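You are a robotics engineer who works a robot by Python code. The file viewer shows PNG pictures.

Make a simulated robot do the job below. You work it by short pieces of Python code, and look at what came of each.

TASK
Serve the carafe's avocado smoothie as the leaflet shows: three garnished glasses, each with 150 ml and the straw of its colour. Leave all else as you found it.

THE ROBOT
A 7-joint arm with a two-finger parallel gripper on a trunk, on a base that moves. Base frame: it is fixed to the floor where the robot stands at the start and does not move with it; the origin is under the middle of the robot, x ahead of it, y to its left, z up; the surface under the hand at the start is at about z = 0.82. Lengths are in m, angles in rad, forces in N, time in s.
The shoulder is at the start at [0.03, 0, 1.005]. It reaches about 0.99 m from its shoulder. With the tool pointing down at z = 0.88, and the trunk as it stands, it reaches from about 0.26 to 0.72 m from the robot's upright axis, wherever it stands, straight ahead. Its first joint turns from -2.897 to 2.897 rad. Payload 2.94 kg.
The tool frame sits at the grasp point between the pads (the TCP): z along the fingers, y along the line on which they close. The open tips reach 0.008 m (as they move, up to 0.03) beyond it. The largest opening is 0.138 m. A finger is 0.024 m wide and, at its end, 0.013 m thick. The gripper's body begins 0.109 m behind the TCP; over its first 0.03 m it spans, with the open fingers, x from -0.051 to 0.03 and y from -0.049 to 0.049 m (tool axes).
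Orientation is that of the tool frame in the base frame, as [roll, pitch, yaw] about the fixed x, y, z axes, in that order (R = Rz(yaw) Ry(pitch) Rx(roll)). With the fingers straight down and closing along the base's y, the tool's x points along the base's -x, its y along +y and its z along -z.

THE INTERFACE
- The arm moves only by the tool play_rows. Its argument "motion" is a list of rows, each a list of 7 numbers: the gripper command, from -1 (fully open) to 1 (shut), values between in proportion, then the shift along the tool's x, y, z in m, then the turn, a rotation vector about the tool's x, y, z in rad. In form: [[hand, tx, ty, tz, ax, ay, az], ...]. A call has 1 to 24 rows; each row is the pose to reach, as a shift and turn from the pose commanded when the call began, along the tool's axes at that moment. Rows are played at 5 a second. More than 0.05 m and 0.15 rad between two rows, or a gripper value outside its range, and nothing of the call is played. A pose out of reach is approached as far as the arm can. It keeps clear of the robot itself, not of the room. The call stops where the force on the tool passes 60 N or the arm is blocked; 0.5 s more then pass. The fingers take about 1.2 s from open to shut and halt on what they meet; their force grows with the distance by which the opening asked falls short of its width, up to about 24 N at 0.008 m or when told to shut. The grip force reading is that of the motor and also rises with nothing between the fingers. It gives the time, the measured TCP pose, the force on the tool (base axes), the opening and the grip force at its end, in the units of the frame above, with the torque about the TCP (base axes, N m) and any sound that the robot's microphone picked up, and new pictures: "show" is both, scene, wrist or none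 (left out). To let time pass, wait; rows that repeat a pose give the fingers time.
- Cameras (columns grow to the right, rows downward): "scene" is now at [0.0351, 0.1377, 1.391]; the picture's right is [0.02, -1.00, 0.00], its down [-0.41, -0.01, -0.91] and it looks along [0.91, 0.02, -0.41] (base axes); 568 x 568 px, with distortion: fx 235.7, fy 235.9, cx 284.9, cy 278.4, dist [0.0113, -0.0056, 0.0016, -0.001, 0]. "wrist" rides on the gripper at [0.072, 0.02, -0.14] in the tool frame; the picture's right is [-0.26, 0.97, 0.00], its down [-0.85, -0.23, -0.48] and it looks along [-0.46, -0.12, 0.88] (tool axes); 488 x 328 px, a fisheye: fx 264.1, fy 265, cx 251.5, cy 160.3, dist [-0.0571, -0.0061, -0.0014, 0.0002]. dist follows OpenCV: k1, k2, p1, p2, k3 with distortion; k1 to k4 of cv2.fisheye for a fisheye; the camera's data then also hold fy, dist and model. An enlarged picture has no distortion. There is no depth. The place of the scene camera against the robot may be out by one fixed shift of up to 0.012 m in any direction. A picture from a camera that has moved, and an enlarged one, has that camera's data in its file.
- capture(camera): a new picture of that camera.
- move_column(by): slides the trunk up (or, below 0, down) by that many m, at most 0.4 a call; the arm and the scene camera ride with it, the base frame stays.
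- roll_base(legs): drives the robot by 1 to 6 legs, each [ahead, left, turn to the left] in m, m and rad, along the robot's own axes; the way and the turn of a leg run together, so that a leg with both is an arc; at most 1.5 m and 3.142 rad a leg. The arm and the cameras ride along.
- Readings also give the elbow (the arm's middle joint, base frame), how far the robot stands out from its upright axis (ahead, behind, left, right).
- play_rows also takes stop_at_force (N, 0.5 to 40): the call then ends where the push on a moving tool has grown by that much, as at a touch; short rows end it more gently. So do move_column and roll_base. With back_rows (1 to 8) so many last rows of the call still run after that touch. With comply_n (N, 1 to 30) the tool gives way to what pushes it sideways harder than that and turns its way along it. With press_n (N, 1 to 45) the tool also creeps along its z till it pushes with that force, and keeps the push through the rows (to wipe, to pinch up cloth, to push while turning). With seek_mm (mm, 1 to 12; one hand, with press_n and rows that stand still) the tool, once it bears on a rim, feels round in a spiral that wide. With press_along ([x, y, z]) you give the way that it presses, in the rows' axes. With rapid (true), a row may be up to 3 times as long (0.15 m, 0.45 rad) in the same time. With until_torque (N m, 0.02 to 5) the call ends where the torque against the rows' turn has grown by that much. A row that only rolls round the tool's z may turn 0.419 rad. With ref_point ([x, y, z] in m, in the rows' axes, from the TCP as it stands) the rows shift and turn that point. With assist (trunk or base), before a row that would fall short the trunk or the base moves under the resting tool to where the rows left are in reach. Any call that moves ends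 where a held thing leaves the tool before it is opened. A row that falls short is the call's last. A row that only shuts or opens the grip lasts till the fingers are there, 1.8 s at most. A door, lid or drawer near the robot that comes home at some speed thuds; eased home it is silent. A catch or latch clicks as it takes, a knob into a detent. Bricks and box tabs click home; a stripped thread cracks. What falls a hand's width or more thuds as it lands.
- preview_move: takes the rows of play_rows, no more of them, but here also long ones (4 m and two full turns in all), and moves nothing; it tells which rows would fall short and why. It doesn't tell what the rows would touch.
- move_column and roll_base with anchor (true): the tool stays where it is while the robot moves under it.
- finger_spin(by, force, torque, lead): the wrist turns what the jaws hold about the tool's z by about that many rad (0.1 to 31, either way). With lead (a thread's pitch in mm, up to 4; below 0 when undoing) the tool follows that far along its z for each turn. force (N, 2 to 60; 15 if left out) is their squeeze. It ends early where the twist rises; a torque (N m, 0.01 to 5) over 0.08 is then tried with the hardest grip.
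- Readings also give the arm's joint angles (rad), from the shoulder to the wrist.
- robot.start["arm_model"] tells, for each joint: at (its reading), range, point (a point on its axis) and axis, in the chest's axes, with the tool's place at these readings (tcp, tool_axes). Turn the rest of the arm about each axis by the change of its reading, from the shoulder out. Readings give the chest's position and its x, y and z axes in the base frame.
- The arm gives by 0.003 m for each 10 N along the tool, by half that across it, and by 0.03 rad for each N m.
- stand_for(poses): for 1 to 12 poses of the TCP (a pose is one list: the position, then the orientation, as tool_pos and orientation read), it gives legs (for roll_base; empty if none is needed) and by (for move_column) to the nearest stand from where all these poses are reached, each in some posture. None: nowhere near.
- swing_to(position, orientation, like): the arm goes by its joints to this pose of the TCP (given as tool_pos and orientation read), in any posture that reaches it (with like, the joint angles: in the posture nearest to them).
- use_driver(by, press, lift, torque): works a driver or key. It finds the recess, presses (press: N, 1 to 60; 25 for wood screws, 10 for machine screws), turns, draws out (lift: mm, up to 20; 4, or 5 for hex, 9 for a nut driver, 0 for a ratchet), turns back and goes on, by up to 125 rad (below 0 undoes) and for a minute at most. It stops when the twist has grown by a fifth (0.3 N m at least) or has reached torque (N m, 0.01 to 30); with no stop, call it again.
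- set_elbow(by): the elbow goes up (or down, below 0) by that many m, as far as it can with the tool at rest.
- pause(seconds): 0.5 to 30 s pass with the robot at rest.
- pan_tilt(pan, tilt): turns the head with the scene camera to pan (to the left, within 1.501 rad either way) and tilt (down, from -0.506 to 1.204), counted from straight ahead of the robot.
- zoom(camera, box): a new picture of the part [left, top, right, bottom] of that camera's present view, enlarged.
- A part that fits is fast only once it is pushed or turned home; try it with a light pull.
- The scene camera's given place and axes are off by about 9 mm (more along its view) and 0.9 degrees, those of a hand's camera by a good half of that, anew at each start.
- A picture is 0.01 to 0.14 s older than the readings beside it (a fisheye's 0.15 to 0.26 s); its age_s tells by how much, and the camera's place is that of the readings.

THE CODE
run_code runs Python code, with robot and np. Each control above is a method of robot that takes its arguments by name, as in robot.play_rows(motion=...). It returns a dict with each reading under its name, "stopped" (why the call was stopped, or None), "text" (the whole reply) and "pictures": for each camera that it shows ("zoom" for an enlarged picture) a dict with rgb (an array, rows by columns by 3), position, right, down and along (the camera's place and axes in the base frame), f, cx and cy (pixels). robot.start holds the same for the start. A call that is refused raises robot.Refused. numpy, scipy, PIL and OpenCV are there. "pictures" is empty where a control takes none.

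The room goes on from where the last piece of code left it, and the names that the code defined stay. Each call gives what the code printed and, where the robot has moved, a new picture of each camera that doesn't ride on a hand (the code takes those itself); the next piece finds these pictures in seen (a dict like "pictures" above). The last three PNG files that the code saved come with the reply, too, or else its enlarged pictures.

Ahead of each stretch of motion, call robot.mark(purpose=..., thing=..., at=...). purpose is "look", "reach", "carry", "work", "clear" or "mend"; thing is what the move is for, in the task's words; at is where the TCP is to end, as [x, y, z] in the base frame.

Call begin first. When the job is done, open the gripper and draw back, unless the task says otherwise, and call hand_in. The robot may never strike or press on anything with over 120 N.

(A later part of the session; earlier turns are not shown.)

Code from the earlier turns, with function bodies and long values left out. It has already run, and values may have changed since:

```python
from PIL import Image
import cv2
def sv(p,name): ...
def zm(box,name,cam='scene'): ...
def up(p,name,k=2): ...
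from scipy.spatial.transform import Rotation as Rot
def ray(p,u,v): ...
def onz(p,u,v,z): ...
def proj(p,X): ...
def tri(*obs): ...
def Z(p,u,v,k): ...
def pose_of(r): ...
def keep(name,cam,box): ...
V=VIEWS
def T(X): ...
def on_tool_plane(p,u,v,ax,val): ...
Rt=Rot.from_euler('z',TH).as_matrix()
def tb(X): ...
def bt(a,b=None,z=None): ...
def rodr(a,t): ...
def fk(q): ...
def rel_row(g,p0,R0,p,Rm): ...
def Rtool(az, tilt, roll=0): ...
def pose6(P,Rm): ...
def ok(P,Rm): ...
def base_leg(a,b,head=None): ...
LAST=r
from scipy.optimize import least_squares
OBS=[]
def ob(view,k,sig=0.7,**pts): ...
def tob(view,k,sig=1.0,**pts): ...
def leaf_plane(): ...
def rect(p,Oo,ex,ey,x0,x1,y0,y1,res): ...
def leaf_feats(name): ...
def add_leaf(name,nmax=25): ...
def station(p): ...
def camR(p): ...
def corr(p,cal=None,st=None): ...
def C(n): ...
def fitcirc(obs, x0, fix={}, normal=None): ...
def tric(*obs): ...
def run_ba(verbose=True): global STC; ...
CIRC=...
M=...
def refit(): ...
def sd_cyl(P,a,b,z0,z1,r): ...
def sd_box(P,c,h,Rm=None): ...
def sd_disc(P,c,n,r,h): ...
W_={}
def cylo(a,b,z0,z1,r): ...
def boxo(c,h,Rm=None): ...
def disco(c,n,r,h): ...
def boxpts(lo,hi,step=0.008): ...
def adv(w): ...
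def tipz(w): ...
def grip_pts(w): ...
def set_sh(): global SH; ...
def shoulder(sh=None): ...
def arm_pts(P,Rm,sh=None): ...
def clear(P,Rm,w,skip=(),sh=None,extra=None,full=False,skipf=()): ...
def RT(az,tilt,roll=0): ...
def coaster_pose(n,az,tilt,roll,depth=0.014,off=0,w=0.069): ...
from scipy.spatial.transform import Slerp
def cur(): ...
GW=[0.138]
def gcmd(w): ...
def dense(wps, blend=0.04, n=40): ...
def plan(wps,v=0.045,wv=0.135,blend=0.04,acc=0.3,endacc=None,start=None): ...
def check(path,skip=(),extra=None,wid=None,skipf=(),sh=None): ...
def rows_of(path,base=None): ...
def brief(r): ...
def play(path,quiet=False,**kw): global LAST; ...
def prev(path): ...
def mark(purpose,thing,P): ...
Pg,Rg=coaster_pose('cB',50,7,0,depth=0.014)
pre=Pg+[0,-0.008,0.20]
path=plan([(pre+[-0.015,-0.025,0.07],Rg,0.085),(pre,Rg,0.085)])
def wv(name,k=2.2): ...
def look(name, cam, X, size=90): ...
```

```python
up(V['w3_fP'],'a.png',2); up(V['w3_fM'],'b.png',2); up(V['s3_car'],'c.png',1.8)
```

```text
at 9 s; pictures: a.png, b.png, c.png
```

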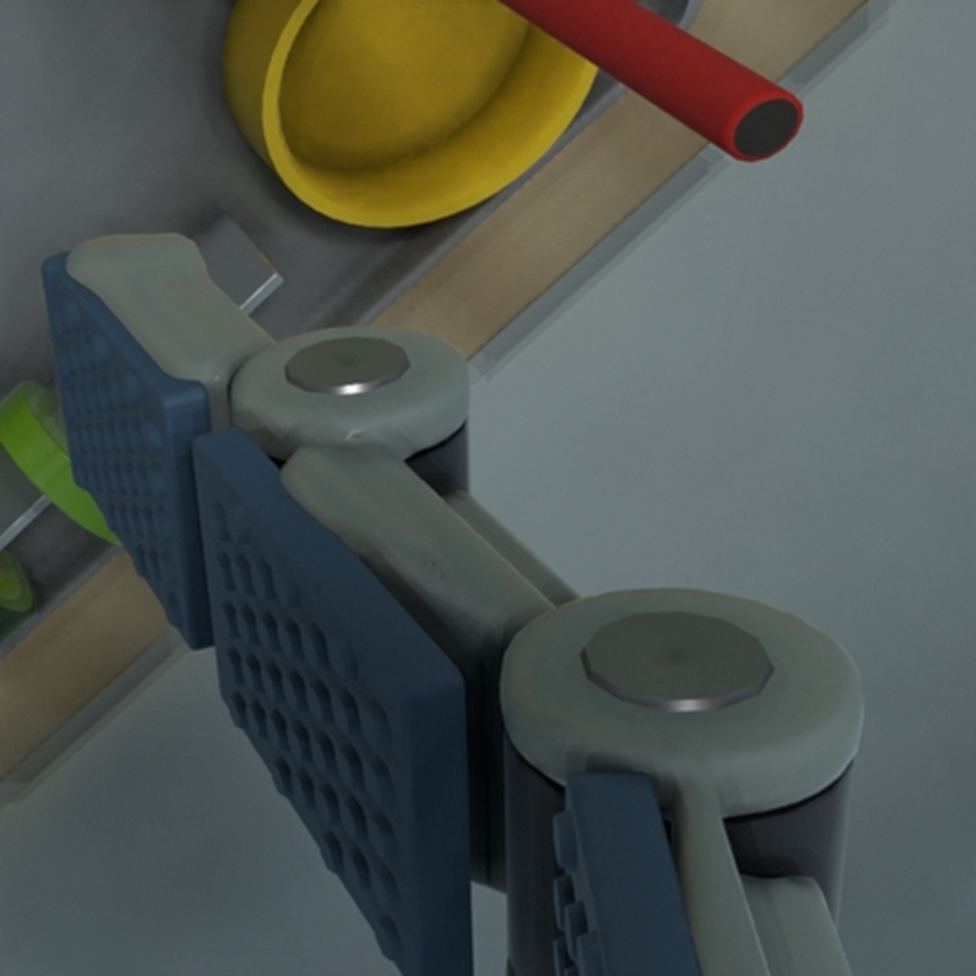

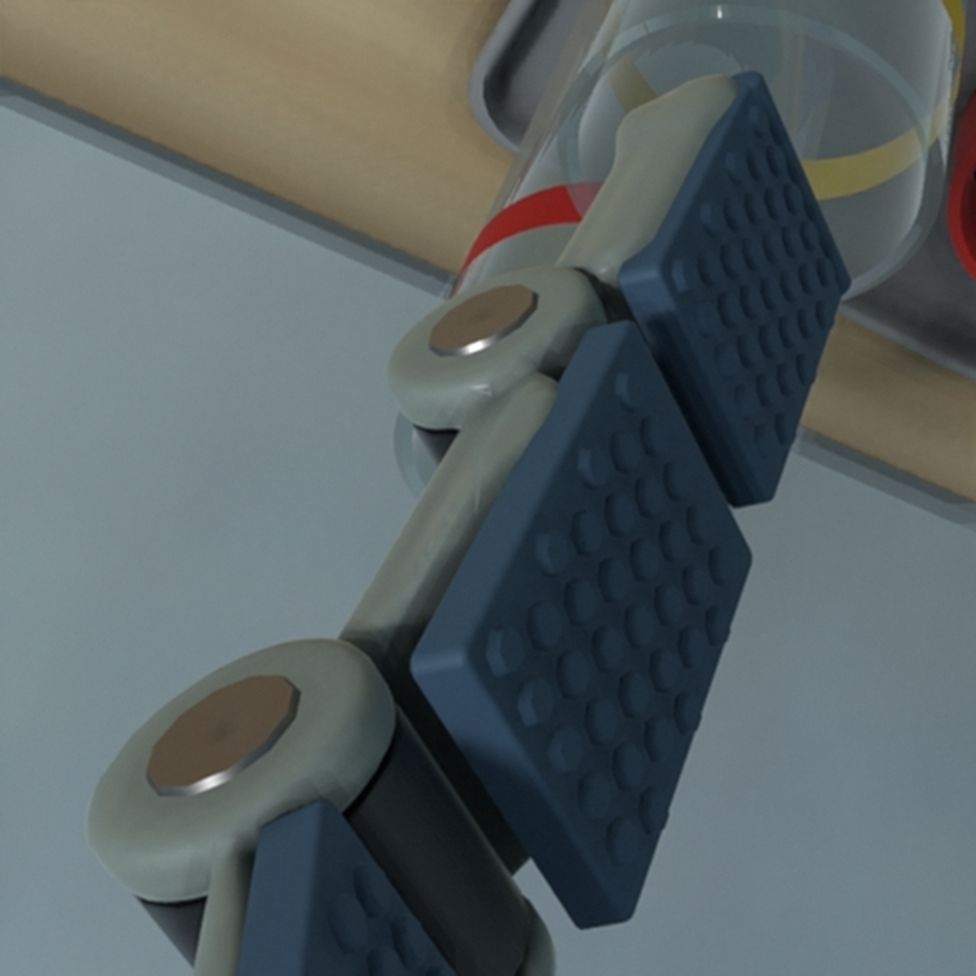

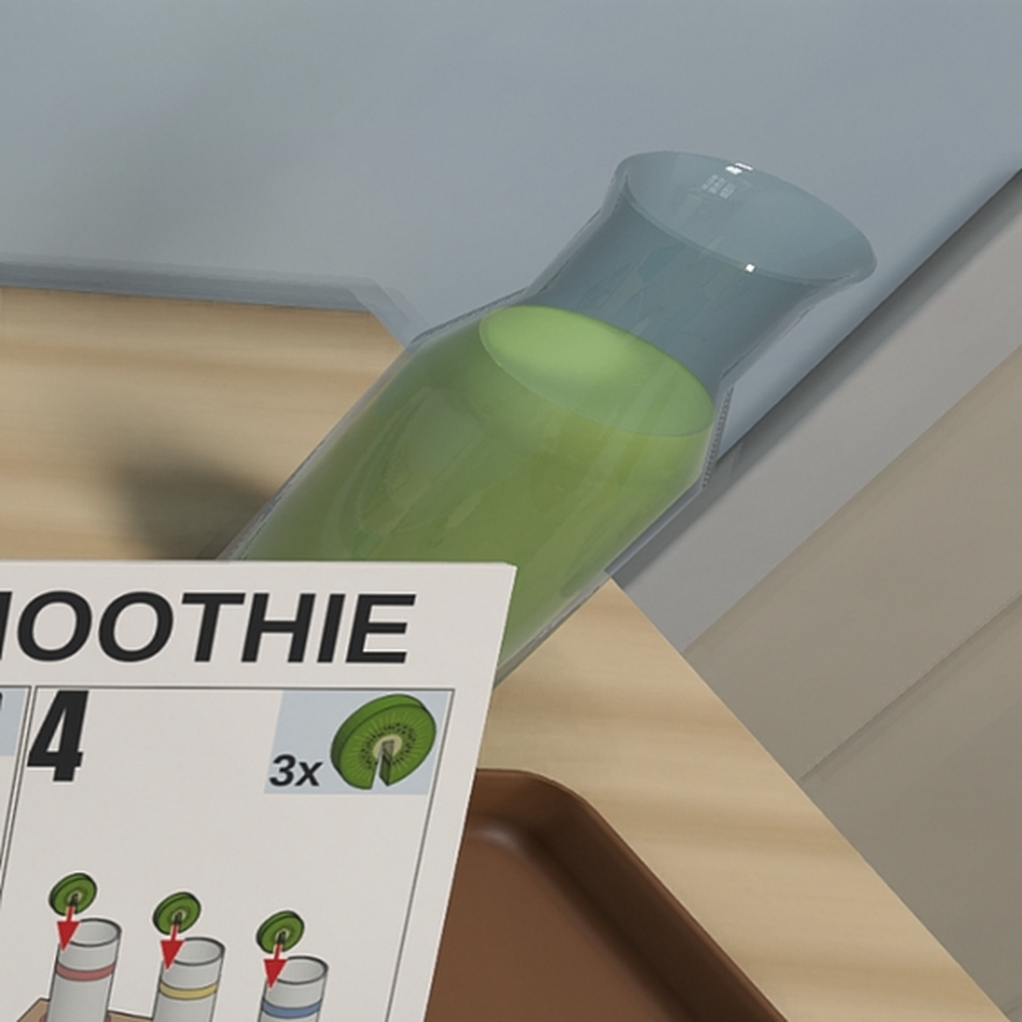

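```python
OBS[:]=[o for o in OBS if o[0] not in('hFLb',)]
ob('w3_straw',2.2,1,sB=(406,446),sY=(636,678),sR=(823,867)); ob('w3_straw',2.2,1.2,hBR=(49,371),hFR=(152,238),hBL=(457,733))
ob('w3_fP',2,1,sR=(765,127),p3P=(348,362),k3P=(678,657)); ob('w3_fM',2,1,p3M=(483,317),k3M=(222,732))
ob('w3_board',2,1,bFL=(711,738),bBL=(658,916),bFLb=(729,740))
ob('s3_grip',1.8,0.7,sR=(186,797),sY=(328,811),sB=(470,825),p3P=(398,582),k3P=(396,488),p3M=(670,426),k3M=(680,333))
ob('s3_car',1.8,1,lTR=(516,565)); add_leaf('s3_leaf'); add_leaf('s3_car')
PTS=run_ba()
CIRC['cB'].append(('w3_cB',2,[(254,520),(483,287),(711,520),(478,754),(320,356),(645,355),(640,685),(320,688)]))
CIRC['cR'].append(('w3_far',2.2,[(116,315),(295,178),(475,315),(295,461),(170,222),(420,222)]))
CIRC['gB'].append(('w3_far',2.2,[(513,390),(740,208),(941,345),(705,541)]))
CIRC['cY'].append(('w3_straw',2.2,[(452,850),(540,941),(500,748),(660,710),(650,893)]))
CIRC['rR'].append(('w3_board',2,[(466,705),(505,664),(629,790),(595,827)]))
CIRC['rY'].append(('w3_board',2,[(127,470),(165,434),(357,625),(332,664)]))
refit()
tcp,R=pose_of(LAST); print(); print([ (n,R.T@(PTS[n]-tcp)) for n in ['p3P','p3M','k3P','k3M']], 'model',-0.0325+adv(0.085))
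```

```text
s3_leaf 319
s3_car 61
rms 0.27804659528654585 tool res [ 0.2  0.4 -0.3 -0.3  0.1 -0.1 -0.4  0.7]
wrist [ 0.0004  0.0011  0.0032 -0.0044 -0.0047  0.0112] [0.0022 0.0026 0.0026 0.0007 0.0015 0.0018]
scene [-0.0135  0.0072 -0.0008  0.0114 -0.0008  0.0005] [0.0021 0.0024 0.0028 0.0012 0.0019 0.0018]
pin [ 0.0118  0.083  -0.0324] [0.0015 0.0009 0.0014]
scene [0.024 0.125 1.577] [ 0.0004  0.0003 -0.0002  0.0002 -0.      0.0002]
scene [0.239 0.226 1.577] [-0.0001 -0.0001  0.0006 -0.     -0.     -0.0002]
scene [0.239 0.226 1.577] [-0.0005 -0.0001 -0.0004 -0.0001  0.      0.0001]
wrist [0.358 0.022 1.437] [-0.0003  0.      0.0002  0.0006 -0.0003  0.0001]
wrist [0.575 0.128 1.437] [ 0.0004 -0.0006  0.0004 -0.0008 -0.     -0.0003]
wrist [0.794 0.186 1.195] [-0.      0.0006 -0.0005  0.      0.0002  0.0003]
worst [('hBR', 'w3_straw', np.float64(2.8)), ('bFL', 'w3_board', np.float64(1.3)), ('hBL', 's1_tray', np.float64(1.3)), ('hFR', 's2_tray', np.float64(1.3)), ('hBR', 'w1_fR', np.float64(1.2))]
cB [ 0.3504 -0.2566  0.8501  0.0346] 0.00039
cY [ 0.2754 -0.102   0.8521  0.0344] 0.00077
cR [ 0.4995 -0.186   0.8506  0.0345] 0.00078
gB [ 0.4057 -0.1761  0.9576  0.0287] 0.00088
gY [ 0.4491 -0.279   0.9576  0.0284] 0.0002
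gR [ 0.5232 -0.2765  0.9571  0.0287] 0.0005
rR [ 0.442  -0.5535  0.8445  0.0354] 0.00028
rY [ 0.4343 -0.6653  0.8441  0.0356] 0.00027
bBL [ 0.504  -0.4951  0.8439]; bBR [ 0.4879 -0.8485  0.8354]; bFL [ 0.3904 -0.4869  0.8428]; bFLb [ 0.3894 -0.4871  0.826 ]; hBL [ 0.2768 -0.1559  0.8654]; hBR [ 0.273  -0.2865  0.8663]; hFL [ 0.2471 -0.1559  0.8667]; hFR [ 0.2432 -0.2857  0.866 ]; hFRb [ 0.2436 -0.2853  0.8274]; k3M [ 0.3756 -0.3177  1.1208]; k3P [ 0.2924 -0.2444  1.1184]; lTL [ 0.1778 -0.5913  1.086 ]; lTR [ 0.2138 -1.0084  1.0891]; p3M [ 0.3782 -0.3136  1.0824]; p3P [ 0.2964 -0.241   1.0786]; sB [ 0.259  -0.2657  1.0151]; sR [ 0.2617 -0.1757  1.0148]; sY [ 0.2602 -0.2208  1.0152]; tFL [-0.0024 -0.0144  0.8217]; tile [-0.2681 -0.141  -0.001 ]; 
[('p3P', array([ 0.0137,  0.0567, -0.0149])), ('p3M', array([ 0.0156, -0.0527, -0.0186])), ('k3P', array([ 0.014 ,  0.0574, -0.055 ])), ('k3M', array([ 0.0157, -0.0534, -0.0573]))] model -0.016440744213922436
at 9 s; pictures: none, as the robot has not moved
```

```python
p=V['w3_cB']; print(R.T@(p['position']-tcp),R.T@p['along'],R.T@p['right'])
p=V['w2_tray']; print(p['R'].T@(p['position']-p['tcp']),p['R'].T@p['along'],p['R'].T@p['right'])
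for n in ['cB','cY','cR']: W_[n]=cylo(M[n][0],M[n][1],0.82,0.851,0.0346)
for n in ['gB','gY','gR']: W_[n]=cylo(M[n][0],M[n][1],0.82,0.9575,0.0288)
for n in ['sB','sY','sR']: X=tb(PTS[n]); W_[n]=cylo(X[0],X[1],0.82,1.015,0.005)
Pg,Rg=coaster_pose('cB',50,7,0,depth=0.014)
path=plan([(Pg+[0,0,0.05],Rg,0.083),(Pg,Rg,0.083)],v=0.035,endacc=0.12); check(path,skip=('cB',))
r=play(path)
up(wv('w4'),'a.png',2.3); up(look('w4_cB','wrist',M['cB'][:3],190),'b.png',2); up(look('s4','scene',M['cB'][:3],60),'c.png',1.6)
```

```text
[ 0.0739  0.0201 -0.1399] [-0.4584 -0.1235  0.8801] [-0.262   0.965  -0.0011]
[ 0.0739  0.021  -0.1414] [-0.4591 -0.1244  0.8796] [-0.2614  0.9652  0.0001]
12 rows; reach 0.6224 clear [(0.0132, 'table', 'finger', 11), (0.0152, 'holder', 'finger', 11), (0.0155, 'sB', 'body', 11), (0.0172, 'gY', 'finger', 7), (0.0224, 'sY', 'finger', 7)]
t 11.9 tcp [ 0.3462 -0.2581  0.861 ] w 0.0837 gf 0.1 F [0.9, 0.1, -0.4] T [0.02, -0.02, 0.0] stopped None q [-0.14, 1.121, 0.059, 1.216, 0.009, 0.703, -0.517] elbow [ 0.0701 -0.3949  1.3469] sh z 1.2224
  | joints allow a turn about the tool's z of: [4.014, -2.967]
   err [-0.0021  0.0009 -0.0019] [-0.0014  0.0032  0.0021]
at 12 s; pictures: scene, a.png, b.png, c.png
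```

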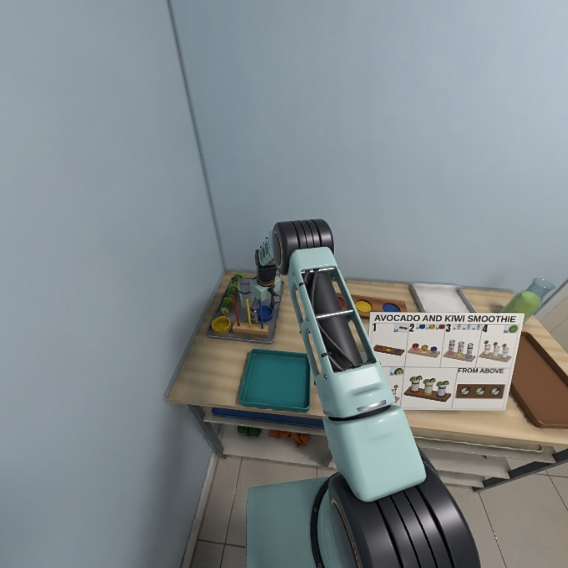

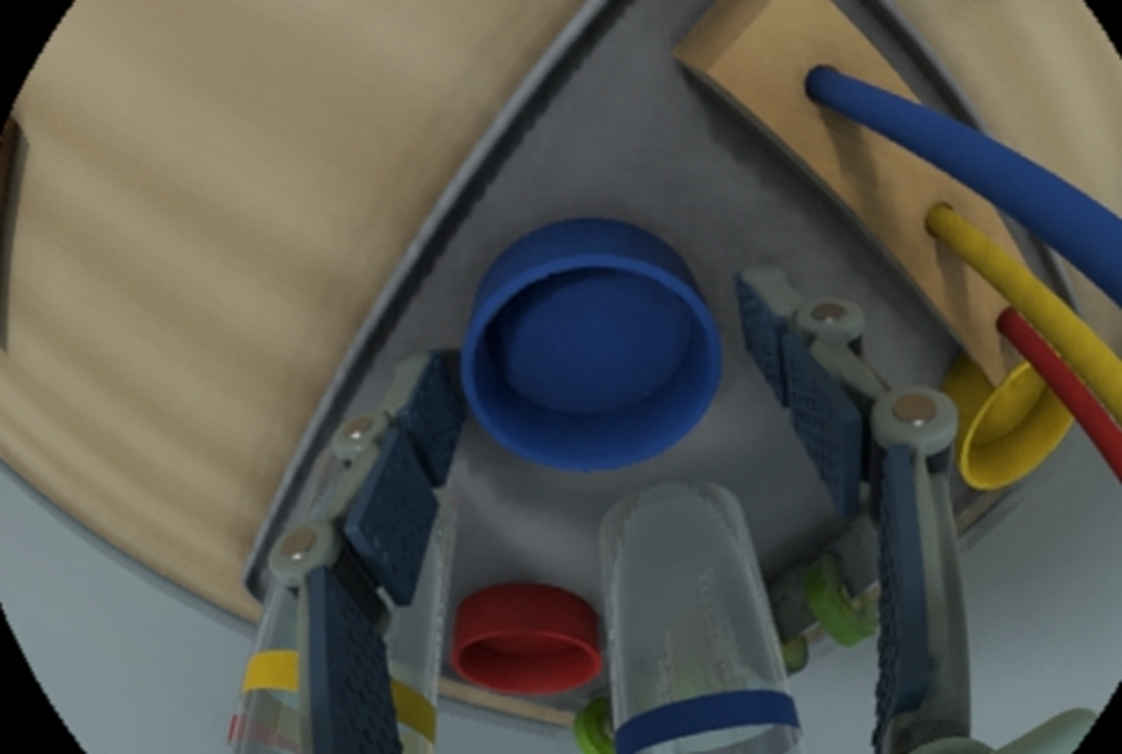

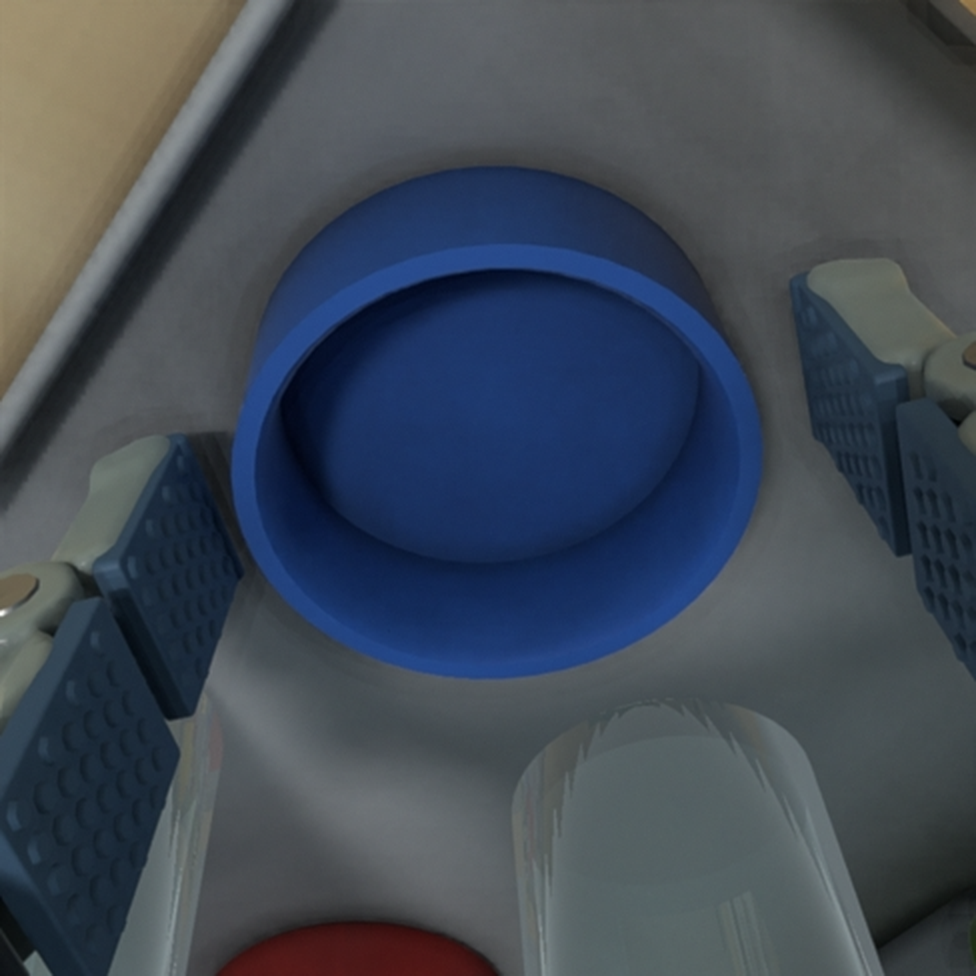

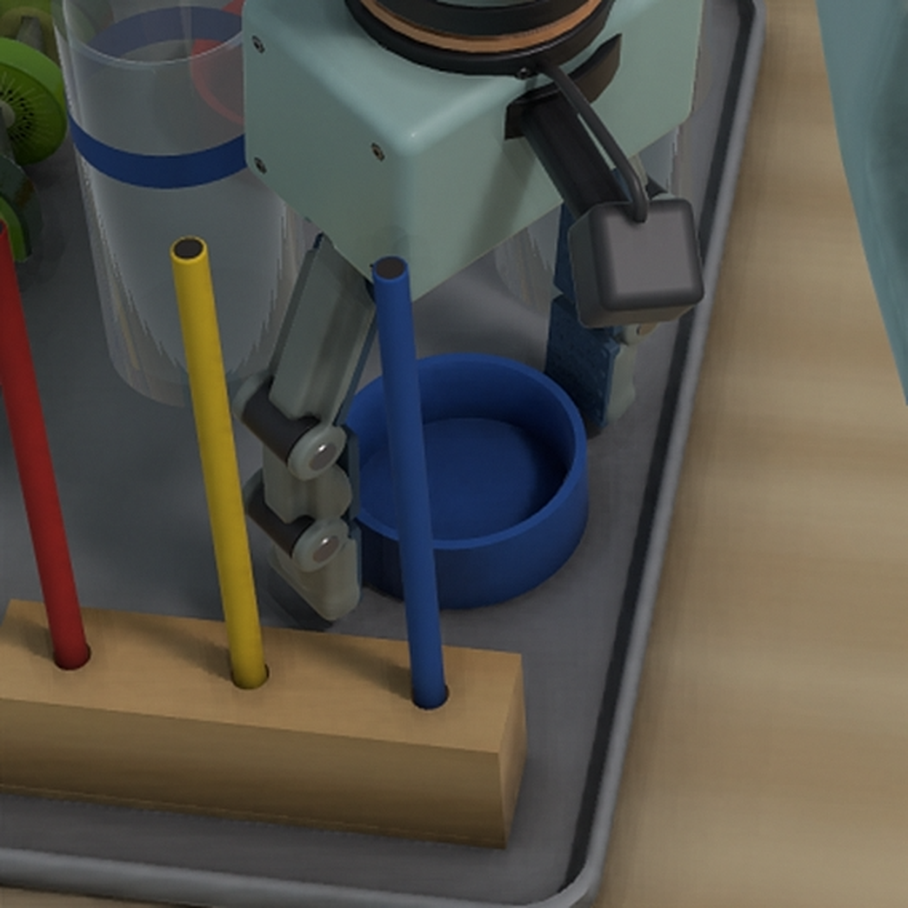

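```python
for n in ['w1_fR','w2_tray','w3_cB','w4_cB']:
    p=V[n]; rr=p['r']; ch=np.array(rr['chest position']); CA=np.array(rr['chest axes']).T
    f,Rf,_,_=fk(np.array(rr['joint angles'])); f=ch+CA@f; Rf=CA@Rf
    print(n,'cam in read',p['R'].T@(p['position']-p['tcp']),'cam in fk',Rf.T@(p['position']-f),'read-fk',p['tcp']-f,'rot',Rot.from_matrix(p['R'].T@camR(p)).as_rotvec(),Rot.from_matrix(Rf.T@camR(p)).as_rotvec())
a=robot.capture(camera='wrist')['pictures']['wrist']; print(a['position'],V['w4_cB']['position'],V['w4']['position'])
o4=[('w4_cB',2,[(232,475),(500,243),(762,455),(500,679),(310,310),(685,300),(690,610),(310,617)])]
print(fitcirc(o4,M['cB'],fix={3:0.0346}), fitcirc(o4+CIRC['cB'][-1:],M['cB']), fitcirc(o4+CIRC['cB'],M['cB']))
```

```text
w1_fR cam in read [ 0.0727  0.019  -0.1406] cam in fk [ 0.0735  0.019  -0.1405] read-fk [-0.001  -0.0001 -0.0002] rot [-0.348  -0.4545  1.7917] [-0.3464 -0.4534  1.7919]
w2_tray cam in read [ 0.0739  0.021  -0.1414] cam in fk [ 0.0731  0.0211 -0.1403] read-fk [ 0.0009  0.0002 -0.0011] rot [-0.3471 -0.4537  1.7928] [-0.3478 -0.4539  1.7929]
w3_cB cam in read [ 0.0739  0.0201 -0.1399] cam in fk [ 0.0731  0.0202 -0.1394] read-fk [ 0.0008  0.0002 -0.0004] rot [-0.3473 -0.4521  1.7939] [-0.3447 -0.4539  1.7962]
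w4_cB cam in read [ 0.0724  0.0199 -0.1395] cam in fk [ 0.0722  0.0213 -0.1399] read-fk [-0.0005  0.0012  0.0006] rot [-0.3476 -0.4542  1.7904] [-0.3481 -0.4559  1.792 ]
[0.7942 0.1948 0.9909] [0.7942 0.1948 0.9909] [0.7942 0.1948 0.9909]
(array([ 0.3495, -0.255 ,  0.8506,  0.0346]), 0.00029) (array([ 0.3498, -0.2558,  0.8509,  0.0346]), 0.00062) (array([ 0.3496, -0.2564,  0.8512,  0.0345]), 0.00066)
at 12 s; pictures: none, as the robot has not moved
```

```python
CAMOFF=np.array([0.073,0.020,-0.1402]); CAMROT=Rot.from_rotvec([-0.3472,-0.4539,1.7924]).as_matrix()
def meas(r=None,cam=None):
    r=LAST if r is None else r
    p,Rm=pose_of(r); ch=np.array(r['chest position']); CA=np.array(r['chest axes']).T
    f,Rf,_,_=fk(np.array(r['joint angles'])); f=ch+CA@f; Rf=CA@Rf
    Ps=[p,f]; Rs=[Rm,Rf]; ws=[1,0.6]
    if cam is not None:
        Rc=camR(cam)@CAMROT.T; Ps.append(np.array(cam['position'])-Rc@CAMOFF); Rs.append(Rc); ws.append(1)
    return tb(np.average(Ps,axis=0,weights=ws)),Rt.T@Rot.from_matrix(np.array(Rs)).mean(weights=ws).as_matrix()
CMD=list(meas(cam=V['w4_cB']))
def cur(): return CMD[0].copy(),CMD[1].copy()
GAIN=[0.35]
def brief(r):
    P,Rm=meas(); print('t',r['clock'],'tcp',P,'w',r['width'],'gf',r['gripper_force'],'F',r['contact_force'],'T',r['wrist_torque'],'stopped',r['stopped'],'q',r['joint angles'],'elbow',tb(r['elbow']).round(3),'sh z',r['chest position'][2])
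    ex=[l for l in r['text'].split('\n') if l.split(':')[0] not in ('clock','tool_pos','orientation','contact_force','wrist_torque','width','gripper_force','joint angles','elbow','trunk travel left (down, up)','robot x, y, heading','stands out','chest position','chest axes','head pan, tilt',"joints allow a turn about the tool's z of")]
    if ex: print('  |',' / '.join(ex))
def sync(gain=1.0):
    P,Rm=meas(cam=robot.capture(camera='wrist')['pictures']['wrist'])
    CMD[0]=CMD[0]+gain*(P-CMD[0]); CMD[1]=Rot.from_rotvec(gain*Rot.from_matrix(Rm@CMD[1].T).as_rotvec()).as_matrix()@CMD[1]
def play(path,quiet=False,gain=None,**kw):
    global LAST
    nch=int(np.ceil(len(path)/24)); sz=int(np.ceil(len(path)/nch))
    for i in range(0,len(path),sz):
        ch=path[i:i+sz]; r=robot.play_rows(motion=rows_of(ch),**kw); LAST=r; GW[0]=ch[-1][2]; set_sh()
        CMD[0],CMD[1]=ch[-1][0].copy(),ch[-1][1].copy()
        if r['stopped']: break
    P,Rm=meas(); e=P-path[-1][0]
    if r['stopped']: sync(1.0)
    else:
        g=GAIN[0] if gain is None else gain
        if g>0: sync(g)
    if not quiet or r['stopped']:
        brief(r); print('   err',e,Rot.from_matrix(Rm@path[-1][1].T).as_rotvec())
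    return r
def grip(w,n=1,**kw):
    P,Rm=cur(); return play([(P,Rm,w)]*n,gain=0,**kw)
def cylpts(c,ax,r,h0,h1,n=20,m=3):
    ax=np.array(ax,float); e1=np.cross(ax,[0.3,0.5,0.81]); e1/=np.linalg.norm(e1); e2=np.cross(ax,e1)
    return np.array([c+ax*h+r*(np.cos(t)*e1+np.sin(t)*e2) for h in np.linspace(h0,h1,m) for t in np.linspace(0,2*np.pi,n,endpoint=False)])
M['cB']=np.array([0.3497,-0.2557,0.8508,0.0346]); M['rB']=np.array([0.4266,-0.7771,0.8443,0.0356])
P0,R0=cur(); HC=R0.T@(M['cB'][:3]-P0); HA=R0.T@[0,0,1]; print(HC,HA)
held=cylpts(HC,HA,0.0346,-0.028,0)
Rp=RT(-15,7); Pp=np.r_[M['rB'][:2],0.8443+0.028+0.07]-Rp@HC
del W_['cB']
path=plan([(P0+[0.003,-0.004,0.07],R0,0.058),(np.array([0.365,-0.42,1.0]),RT(35,7),0.058),(Pp+[0,0.03,0.03],Rp,0.058),(Pp,Rp,0.058)],start=(P0,R0,0.058),blend=0.05)
check(path,extra=held,wid=0.069,skip=('table',)); prev(path)
print(clear(Pp-[0,0,0.08],Rp,0.075,skip=('board','table')))
```

```text
[-0.0027 -0.0008  0.0102] [-0.1186  0.0013 -0.9929]
17 rows; reach 0.6858 clear [(0.0151, 'sB', 'body', 0), (0.0207, 'holder', 'finger', 0), (0.0219, 'gY', 'finger', 1), (0.0294, 'sY', 'finger', 1), (0.0312, 'gY', 'held', 3)]
every row is in reach
([(0.0783, 'leaf', 'arm'), (0.096, 'leafpost', 'body'), (0.1052, 'leafpost', 'arm')], 0.6905)
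at 12 s; pictures: scene
```

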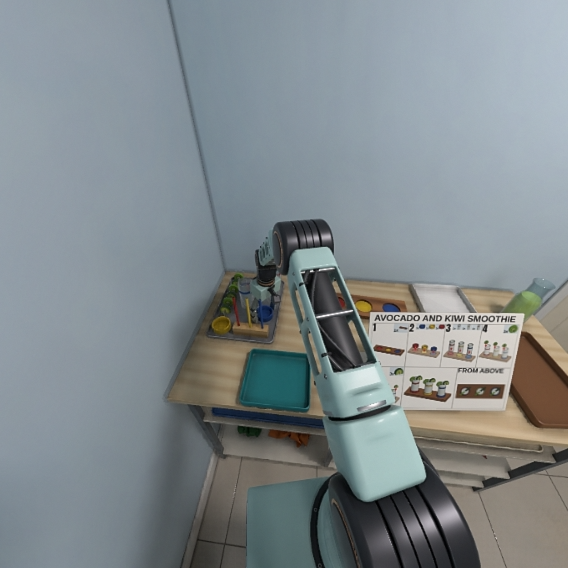

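```python
print('coaster bottom',fitcirc([('w4_cB',2,[(500,166),(370,197),(620,193)])],[0.3495,-0.255,0.823,0.0346],fix={0:0.3495,1:-0.255,3:0.0346}))
print('coaster floor',fitcirc([('w4_cB',2,[(490,562),(360,520),(640,497),(698,380)])],[0.3495,-0.255,0.826,0.031],fix={0:0.3495,1:-0.255}))
print('coaster inner',fitcirc([('w4_cB',2,[(254,475),(500,270),(740,455),(500,657)])],[0.3495,-0.255,0.8506,0.031],fix={2:0.8506}))
print('recess floor',fitcirc([('w2_board',2,[(645,578),(560,553),(730,548)])],M['rR'],fix={0:M['rR'][0],1:M['rR'][1],3:0.0355}), fitcirc([('s2_board',1.8,[(228,350),(280,368),(180,357)])],M['rR'],fix={0:M['rR'][0],1:M['rR'][1],3:0.0355}))
```

```text
coaster bottom (array([ 0.3495, -0.255 ,  0.8263,  0.0346]), 0.00019)
coaster floor (array([ 0.3495, -0.255 ,  0.8287,  0.0298]), 0.00041)
coaster inner (array([ 0.3493, -0.2555,  0.8506,  0.0311]), 0.00043)
recess floor (array([ 0.442 , -0.5535,  0.8359,  0.0355]), 0.00137) (array([ 0.442 , -0.5535,  0.8354,  0.0355]), 0.00064)
at 12 s; pictures: none, as the robot has not moved
```

```python
P0=P0+[0.001,0.001,0.0045]
mark('reach','blue coaster',P0)
r=play([(P0,R0,0.075),(P0,R0,0.058),(P0,R0,0.058),(P0,R0,0.058)],gain=0)
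HC=R0.T@(M['cB'][:3]-P0); HC[1]=0; print(HC)
Pp=np.r_[M['rB'][:2],0.8443+0.0245+0.06]-Rp@HC
if 0.064<r['width']<0.072:
    path=plan([(P0+[0.003,-0.004,0.07],R0,0.058),(np.array([0.365,-0.42,1.0]),RT(35,7),0.058),(Pp+[0,0.03,0.03],Rp,0.058),(Pp,Rp,0.058)],blend=0.05)
    mark('carry','blue coaster',Pp-[0,0,0.068]); r=play(path)
    up(wv('w5'),'a.png',2.3); up(look('w5_c','wrist',np.r_[M['rB'][:2],0.89],190),'b.png',2.2)
```

```text
t 12.9 tcp [ 0.3484 -0.2582  0.8656] w 0.0679 gf 22.5 F [0.0, 0.6, 0.5] T [0.0, 0.01, 0.02] stopped None q [-0.14, 1.114, 0.059, 1.215, 0.009, 0.71, -0.517] elbow [ 0.072 -0.395  1.35 ] sh z 1.2224
  | mean force: [-0.05, 0.21, -0.1]
   err [ 0.0008 -0.0011  0.0005] [ 0.0006 -0.0012  0.0015]
[-0.0007  0.      0.0145]
t 16.7 tcp [ 0.426  -0.7769  0.9423] w 0.0679 gf 21.8 F [-1.0, -0.5, 0.4] T [-0.02, -0.02, -0.04] stopped None q [0.518, 1.236, -0.202, 0.721, 0.237, 1.079, -0.218] elbow [ 0.087 -0.625  1.307] sh z 1.2221
   err [ 0.0018 -0.0004 -0.0008] [ 0.0027 -0.0014  0.0075]
at 17 s; pictures: scene, a.png, b.png
```

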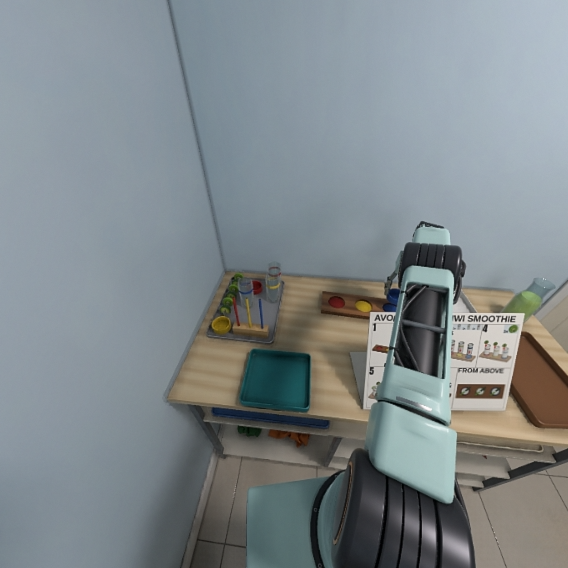

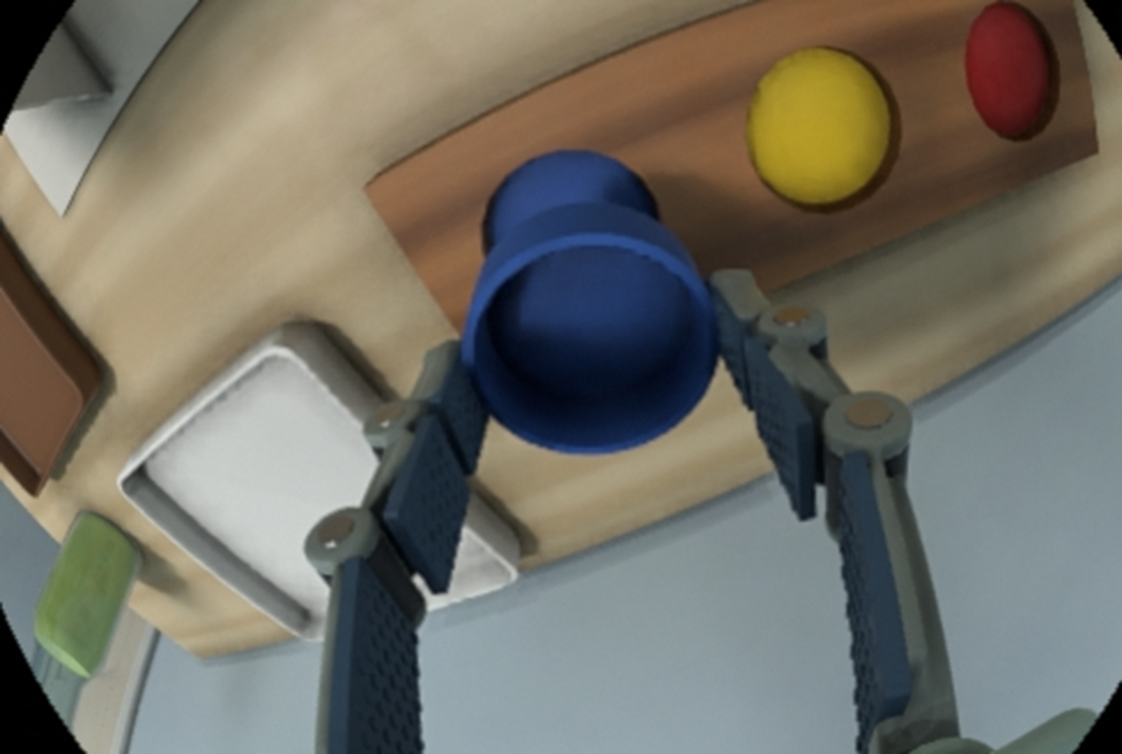

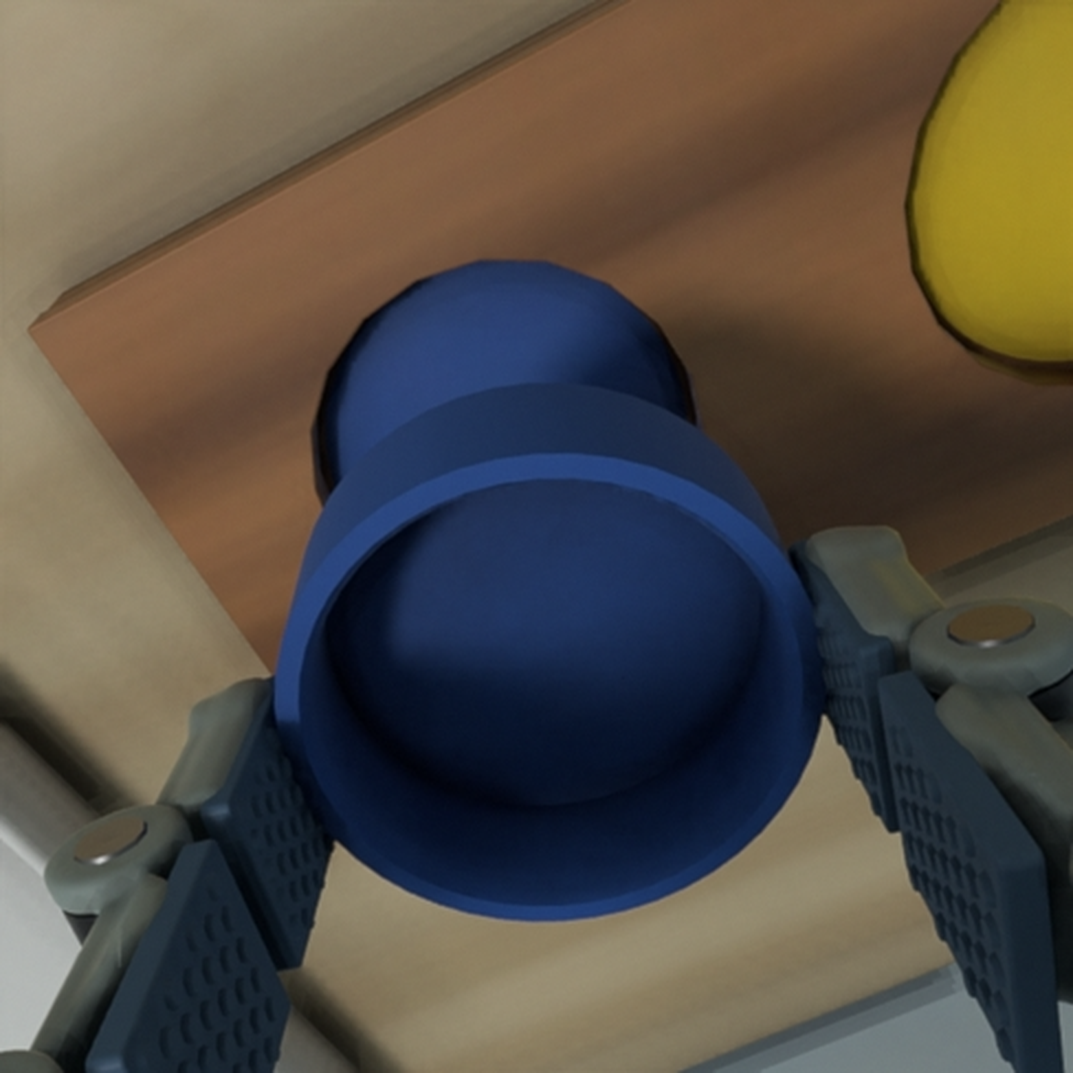

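```python
up(keep('w5_boardL','wrist',[380,0,488,100]),'a.png',2); up(keep('w5_car','wrist',[0,205,100,328]),'b.png',2); up(keep('w5_Y','wrist',[305,5,410,110]),'c.png',2)
hc=[('w5_c',2.2,[(275,700),(555,453),(824,665),(555,920),(340,530),(745,518),(760,830),(350,855)])]
print(fitcirc(hc,[0.42,-0.77,0.93,0.0346],fix={3:0.0346}), 'expected',meas()[0]+meas()[1]@HC)
rb=[('w5_c',2.2,[(479,260),(548,261),(421,281),(364,320),(327,372),(310,433),(318,495),(609,285),(660,327),(690,378),(696,425)])]
print(fitcirc(rb,M['rB'],fix={2:0.8443}))
```

```text
(array([ 0.4254, -0.7765,  0.9284,  0.0346]), 0.00037) expected [ 0.4284 -0.7775  0.928 ]
(array([ 0.4251, -0.7795,  0.8443,  0.0349]), 0.00029)
at 17 s; pictures: a.png, b.png, c.png
```

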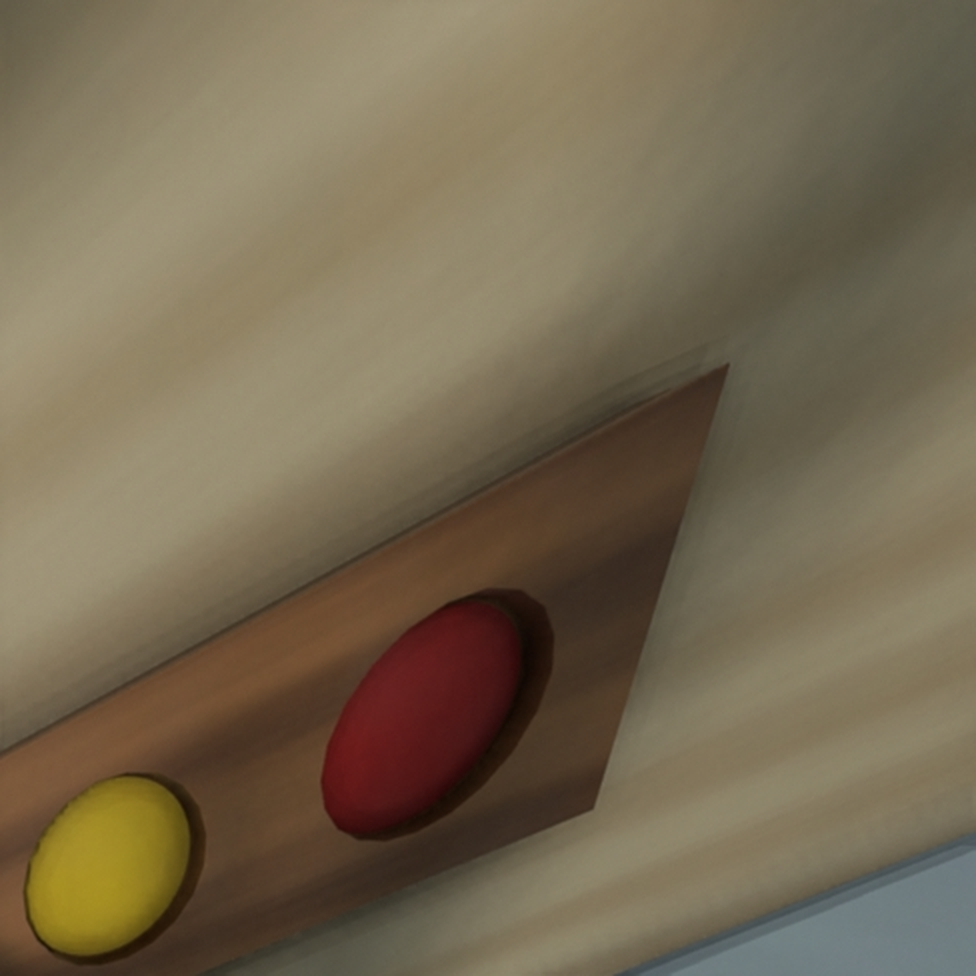

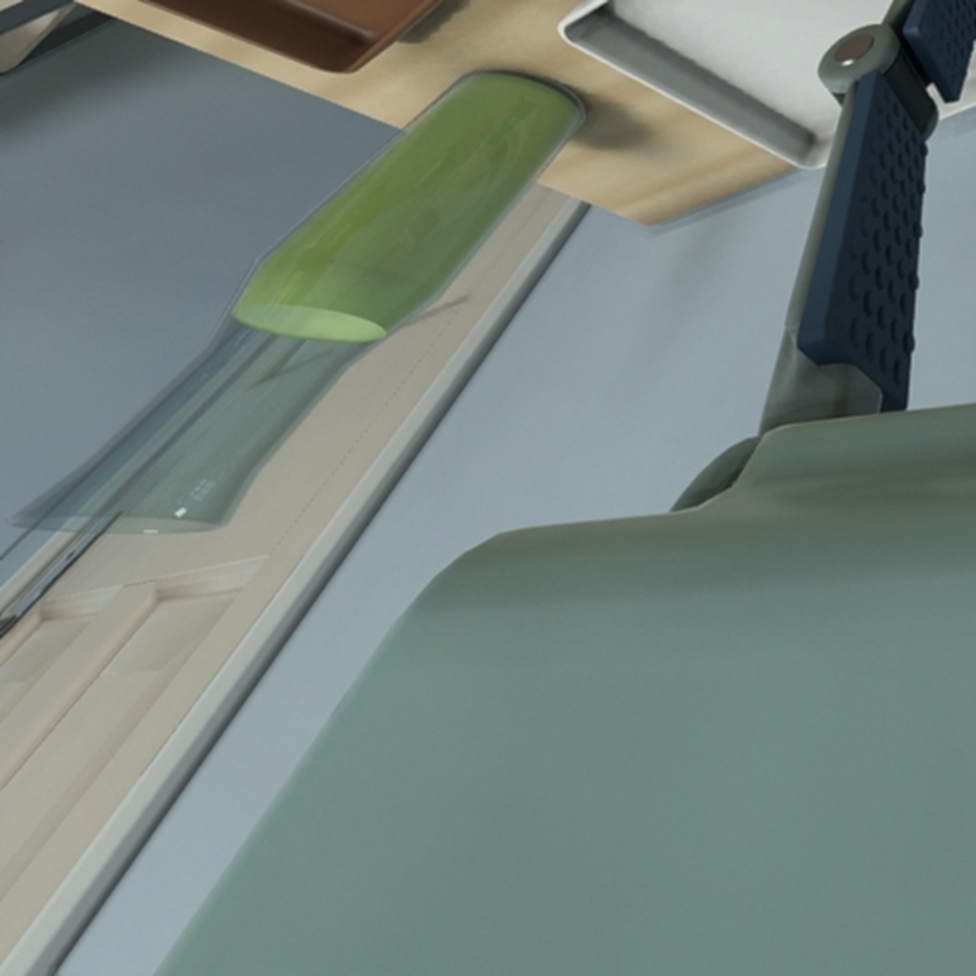

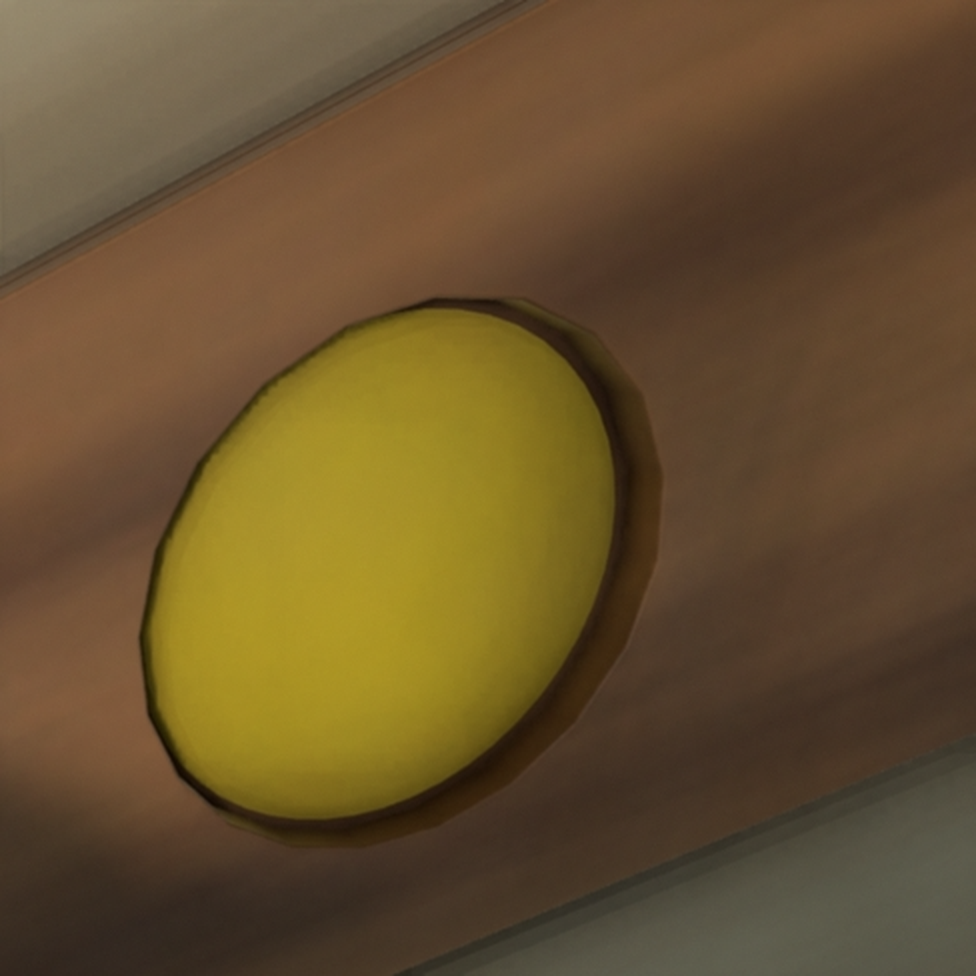

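```python
ob('w5_boardL',2,1,bFL=(729,363),bBL=(594,809))
PTS=run_ba()
CIRC['rY'].append(('w5_Y',2,[(432,299),(521,297),(594,332),(643,396),(662,476),(657,564),(628,650),(575,726),(505,786),(427,828),(349,848),(277,845),(216,813),(173,770),(148,709),(140,639),(155,553),(197,467),(265,388),(345,326)]))
CIRC['rR'].append(('w5_boardL',2,[(322,780),(335,825),(380,840),(512,588),(545,608),(553,655)]))
del CIRC['cB']; refit(); print()
print(fitcirc(CIRC['rY'][-1:],M['rY'],fix={2:M['rY'][2]}))
h,e=fitcirc(hc,[0.42,-0.77,0.93,0.0346],fix={3:0.0346}); print(h,e,'expected',meas()[0]+meas()[1]@HC)
for z in (0.844,0.842,0.840): print(fitcirc(rb,M['rB'],fix={2:z}))
print(cur()[0],meas()[0],meas(cam=V['w5_c'])[0])
```

```text
rms 0.2782044978591087 tool res [ 0.2  0.3 -0.1  0.  -0.   0.1 -0.5  0.7]
wrist [ 0.0014 -0.0002  0.0053 -0.0046 -0.006   0.0104] [0.0016 0.0022 0.002  0.0007 0.0013 0.0018]
scene [-0.0152  0.0092  0.0007  0.0106 -0.0007 -0.0012] [0.0016 0.0021 0.0021 0.0011 0.0018 0.0016]
pin [ 0.0134  0.0832 -0.0324] [0.0013 0.0009 0.0014]
scene [0.024 0.125 1.577] [ 0.0003  0.0002 -0.0003  0.     -0.     -0.0002]
scene [0.239 0.226 1.577] [-0.0001 -0.      0.0006  0.     -0.0001 -0.    ]
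scene [0.239 0.226 1.577] [-0.0004 -0.0001 -0.0004 -0.      0.      0.0002]
wrist [0.358 0.022 1.437] [ 0.0001 -0.0005  0.0002  0.0006 -0.0003 -0.0001]
wrist [0.575 0.128 1.437] [-0.     -0.001   0.0004 -0.0011  0.     -0.0002]
wrist [ 0.781 -0.232  1.072] [ 0.0003  0.0006  0.0002  0.0004  0.     -0.0005]
wrist [0.794 0.186 1.195] [-0.0003  0.0009 -0.0007 -0.      0.0001  0.0009]
worst [('hBR', 'w3_straw', np.float64(2.8)), ('bFL', 'w3_board', np.float64(1.4)), ('hBL', 's1_tray', np.float64(1.3)), ('hFR', 's2_tray', np.float64(1.2)), ('hFR', 'Wt', np.float64(1.1))]
cY [ 0.2746 -0.1026  0.8507  0.0345] 0.00075
cR [ 0.4997 -0.1869  0.8481  0.0347] 0.00075
gB [ 0.4052 -0.177   0.9562  0.0287] 0.00088
gY [ 0.4489 -0.2802  0.9557  0.0285] 0.00021
gR [ 0.5237 -0.2777  0.9547  0.0288] 0.00042
rR [ 0.4414 -0.5559  0.8418  0.0355] 0.0003
rY [ 0.4329 -0.6674  0.8426  0.0356] 0.00031
bBL [ 0.5037 -0.4972  0.8413]; bBR [ 0.4857 -0.8511  0.8338]; bFL [ 0.3893 -0.4886  0.8409]; bFLb [ 0.3882 -0.4887  0.8241]; hBL [ 0.2759 -0.1566  0.8641]; hBR [ 0.2719 -0.2874  0.8649]; hFL [ 0.2463 -0.1564  0.8653]; hFR [ 0.2421 -0.2866  0.8647]; hFRb [ 0.2424 -0.2861  0.8259]; k3M [ 0.3742 -0.3189  1.1204]; k3P [ 0.2916 -0.2452  1.1177]; lTL [ 0.1759 -0.5924  1.0855]; lTR [ 0.2107 -1.0098  1.0889]; p3M [ 0.3778 -0.3147  1.0811]; p3P [ 0.2956 -0.2418  1.0778]; sB [ 0.258  -0.2665  1.0142]; sR [ 0.2609 -0.1763  1.0139]; sY [ 0.2593 -0.2215  1.0143]; tFL [-0.0033 -0.014   0.8204]; tile [-0.2712 -0.1403 -0.0041]; 
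(array([ 0.4331, -0.6674,  0.8426,  0.0356]), 0.00023)
[ 0.4238 -0.7754  0.9286  0.0346] 0.00036 expected [ 0.4284 -0.7775  0.928 ]
(array([ 0.4235, -0.7784,  0.844 ,  0.0349]), 0.00029)
(array([ 0.4243, -0.7788,  0.842 ,  0.0353]), 0.00029)
(array([ 0.425 , -0.7792,  0.84  ,  0.0356]), 0.0003)
[ 0.4248 -0.7766  0.9427] [ 0.426  -0.7769  0.9423] [ 0.4258 -0.7768  0.942 ]
at 17 s; pictures: none, as the robot has not moved
```

```python
def fitrings(obs,x0,prior=0.3):
    # obs: (view,k,points,radius,height along the axis); x: centre (table frame), axis slopes da, db
    Oo=[];D=[];rr=[];hh=[]
    for n,k,pl,r_,h_ in obs:
        p=C(n)
        for u,v in pl:
            o,d=ray(*Z(p,u,v,k)); Oo.append(tb(o)); D.append(Rt.T@d); rr.append(r_); hh.append(h_)
    Oo,D,rr,hh=map(np.array,(Oo,D,rr,hh))
    def f(x):
        ax=np.array([x[3],x[4],1]); ax/=np.linalg.norm(ax); c=x[:3]+hh[:,None]*ax
        t=((c-Oo)@ax)/(D@ax); return np.r_[(np.linalg.norm(Oo+D*t[:,None]-c,axis=1)-rr)/0.0003,x[3:]/prior]
    s=least_squares(f,np.r_[x0[:3],0,0]); return s.x,np.sqrt(np.diag(np.linalg.inv(s.jac.T@s.jac))),round(float(np.sqrt(np.mean(s.fun**2))),2)
print(fitrings([('w4_cB',2,o4[0][2],0.0346,0),('w4_cB',2,[(500,166),(370,197),(620,193)],0.0346,-0.0245),('w4_cB',2,[(490,562),(360,520),(640,497),(698,380)],0.0305,-0.021)],M['cB']))
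print(fitrings([('w5_c',2.2,hc[0][2],0.0346,0),('w5_c',2.2,[(555,383),(445,402),(660,407)],0.0346,-0.0245),('w5_c',2.2,[(555,805),(690,760),(762,610)],0.0305,-0.021)],h))
def overlay(name,items,fn,k=2):
    p=C(name); im=cv2.resize(np.asarray(p['rgb']).astype(np.uint8),None,fx=k,fy=k,interpolation=cv2.INTER_CUBIC)
    for P,col in items:
        uv=(proj(p,np.array([bt(x) for x in P]))+0.5)*k-0.5
        for u,v in uv:
            if abs(u)<5000 and abs(v)<5000: cv2.circle(im,(int(round(u)),int(round(v))),1,col,-1)
    Image.fromarray(im).save(fn)
def ring(c,r,ax=(0,0,1),n=72): return cylpts(np.array(c[:3],float),ax,r,0,0,n,1)
overlay('w5_c',[(ring(h,0.0346),(255,0,0)),(ring(h[:3]-[0,0,0.0245],0.0346),(255,255,0)),(ring(h[:3]-[0,0,0.021],0.0305),(0,255,0)),(ring([0.4245,-0.779,0.842],0.0355),(255,0,255))],'a.png',2.2)
```

```text
(array([ 0.3486, -0.2564,  0.85  ,  0.0177,  0.0038]), array([0.0002, 0.0002, 0.0004, 0.0067, 0.0075]), 1.79)
(array([ 0.4243, -0.7759,  0.9273, -0.0391, -0.0183]), array([0.0002, 0.0002, 0.0004, 0.0077, 0.0092]), 0.85)
at 17 s; pictures: a.png
```

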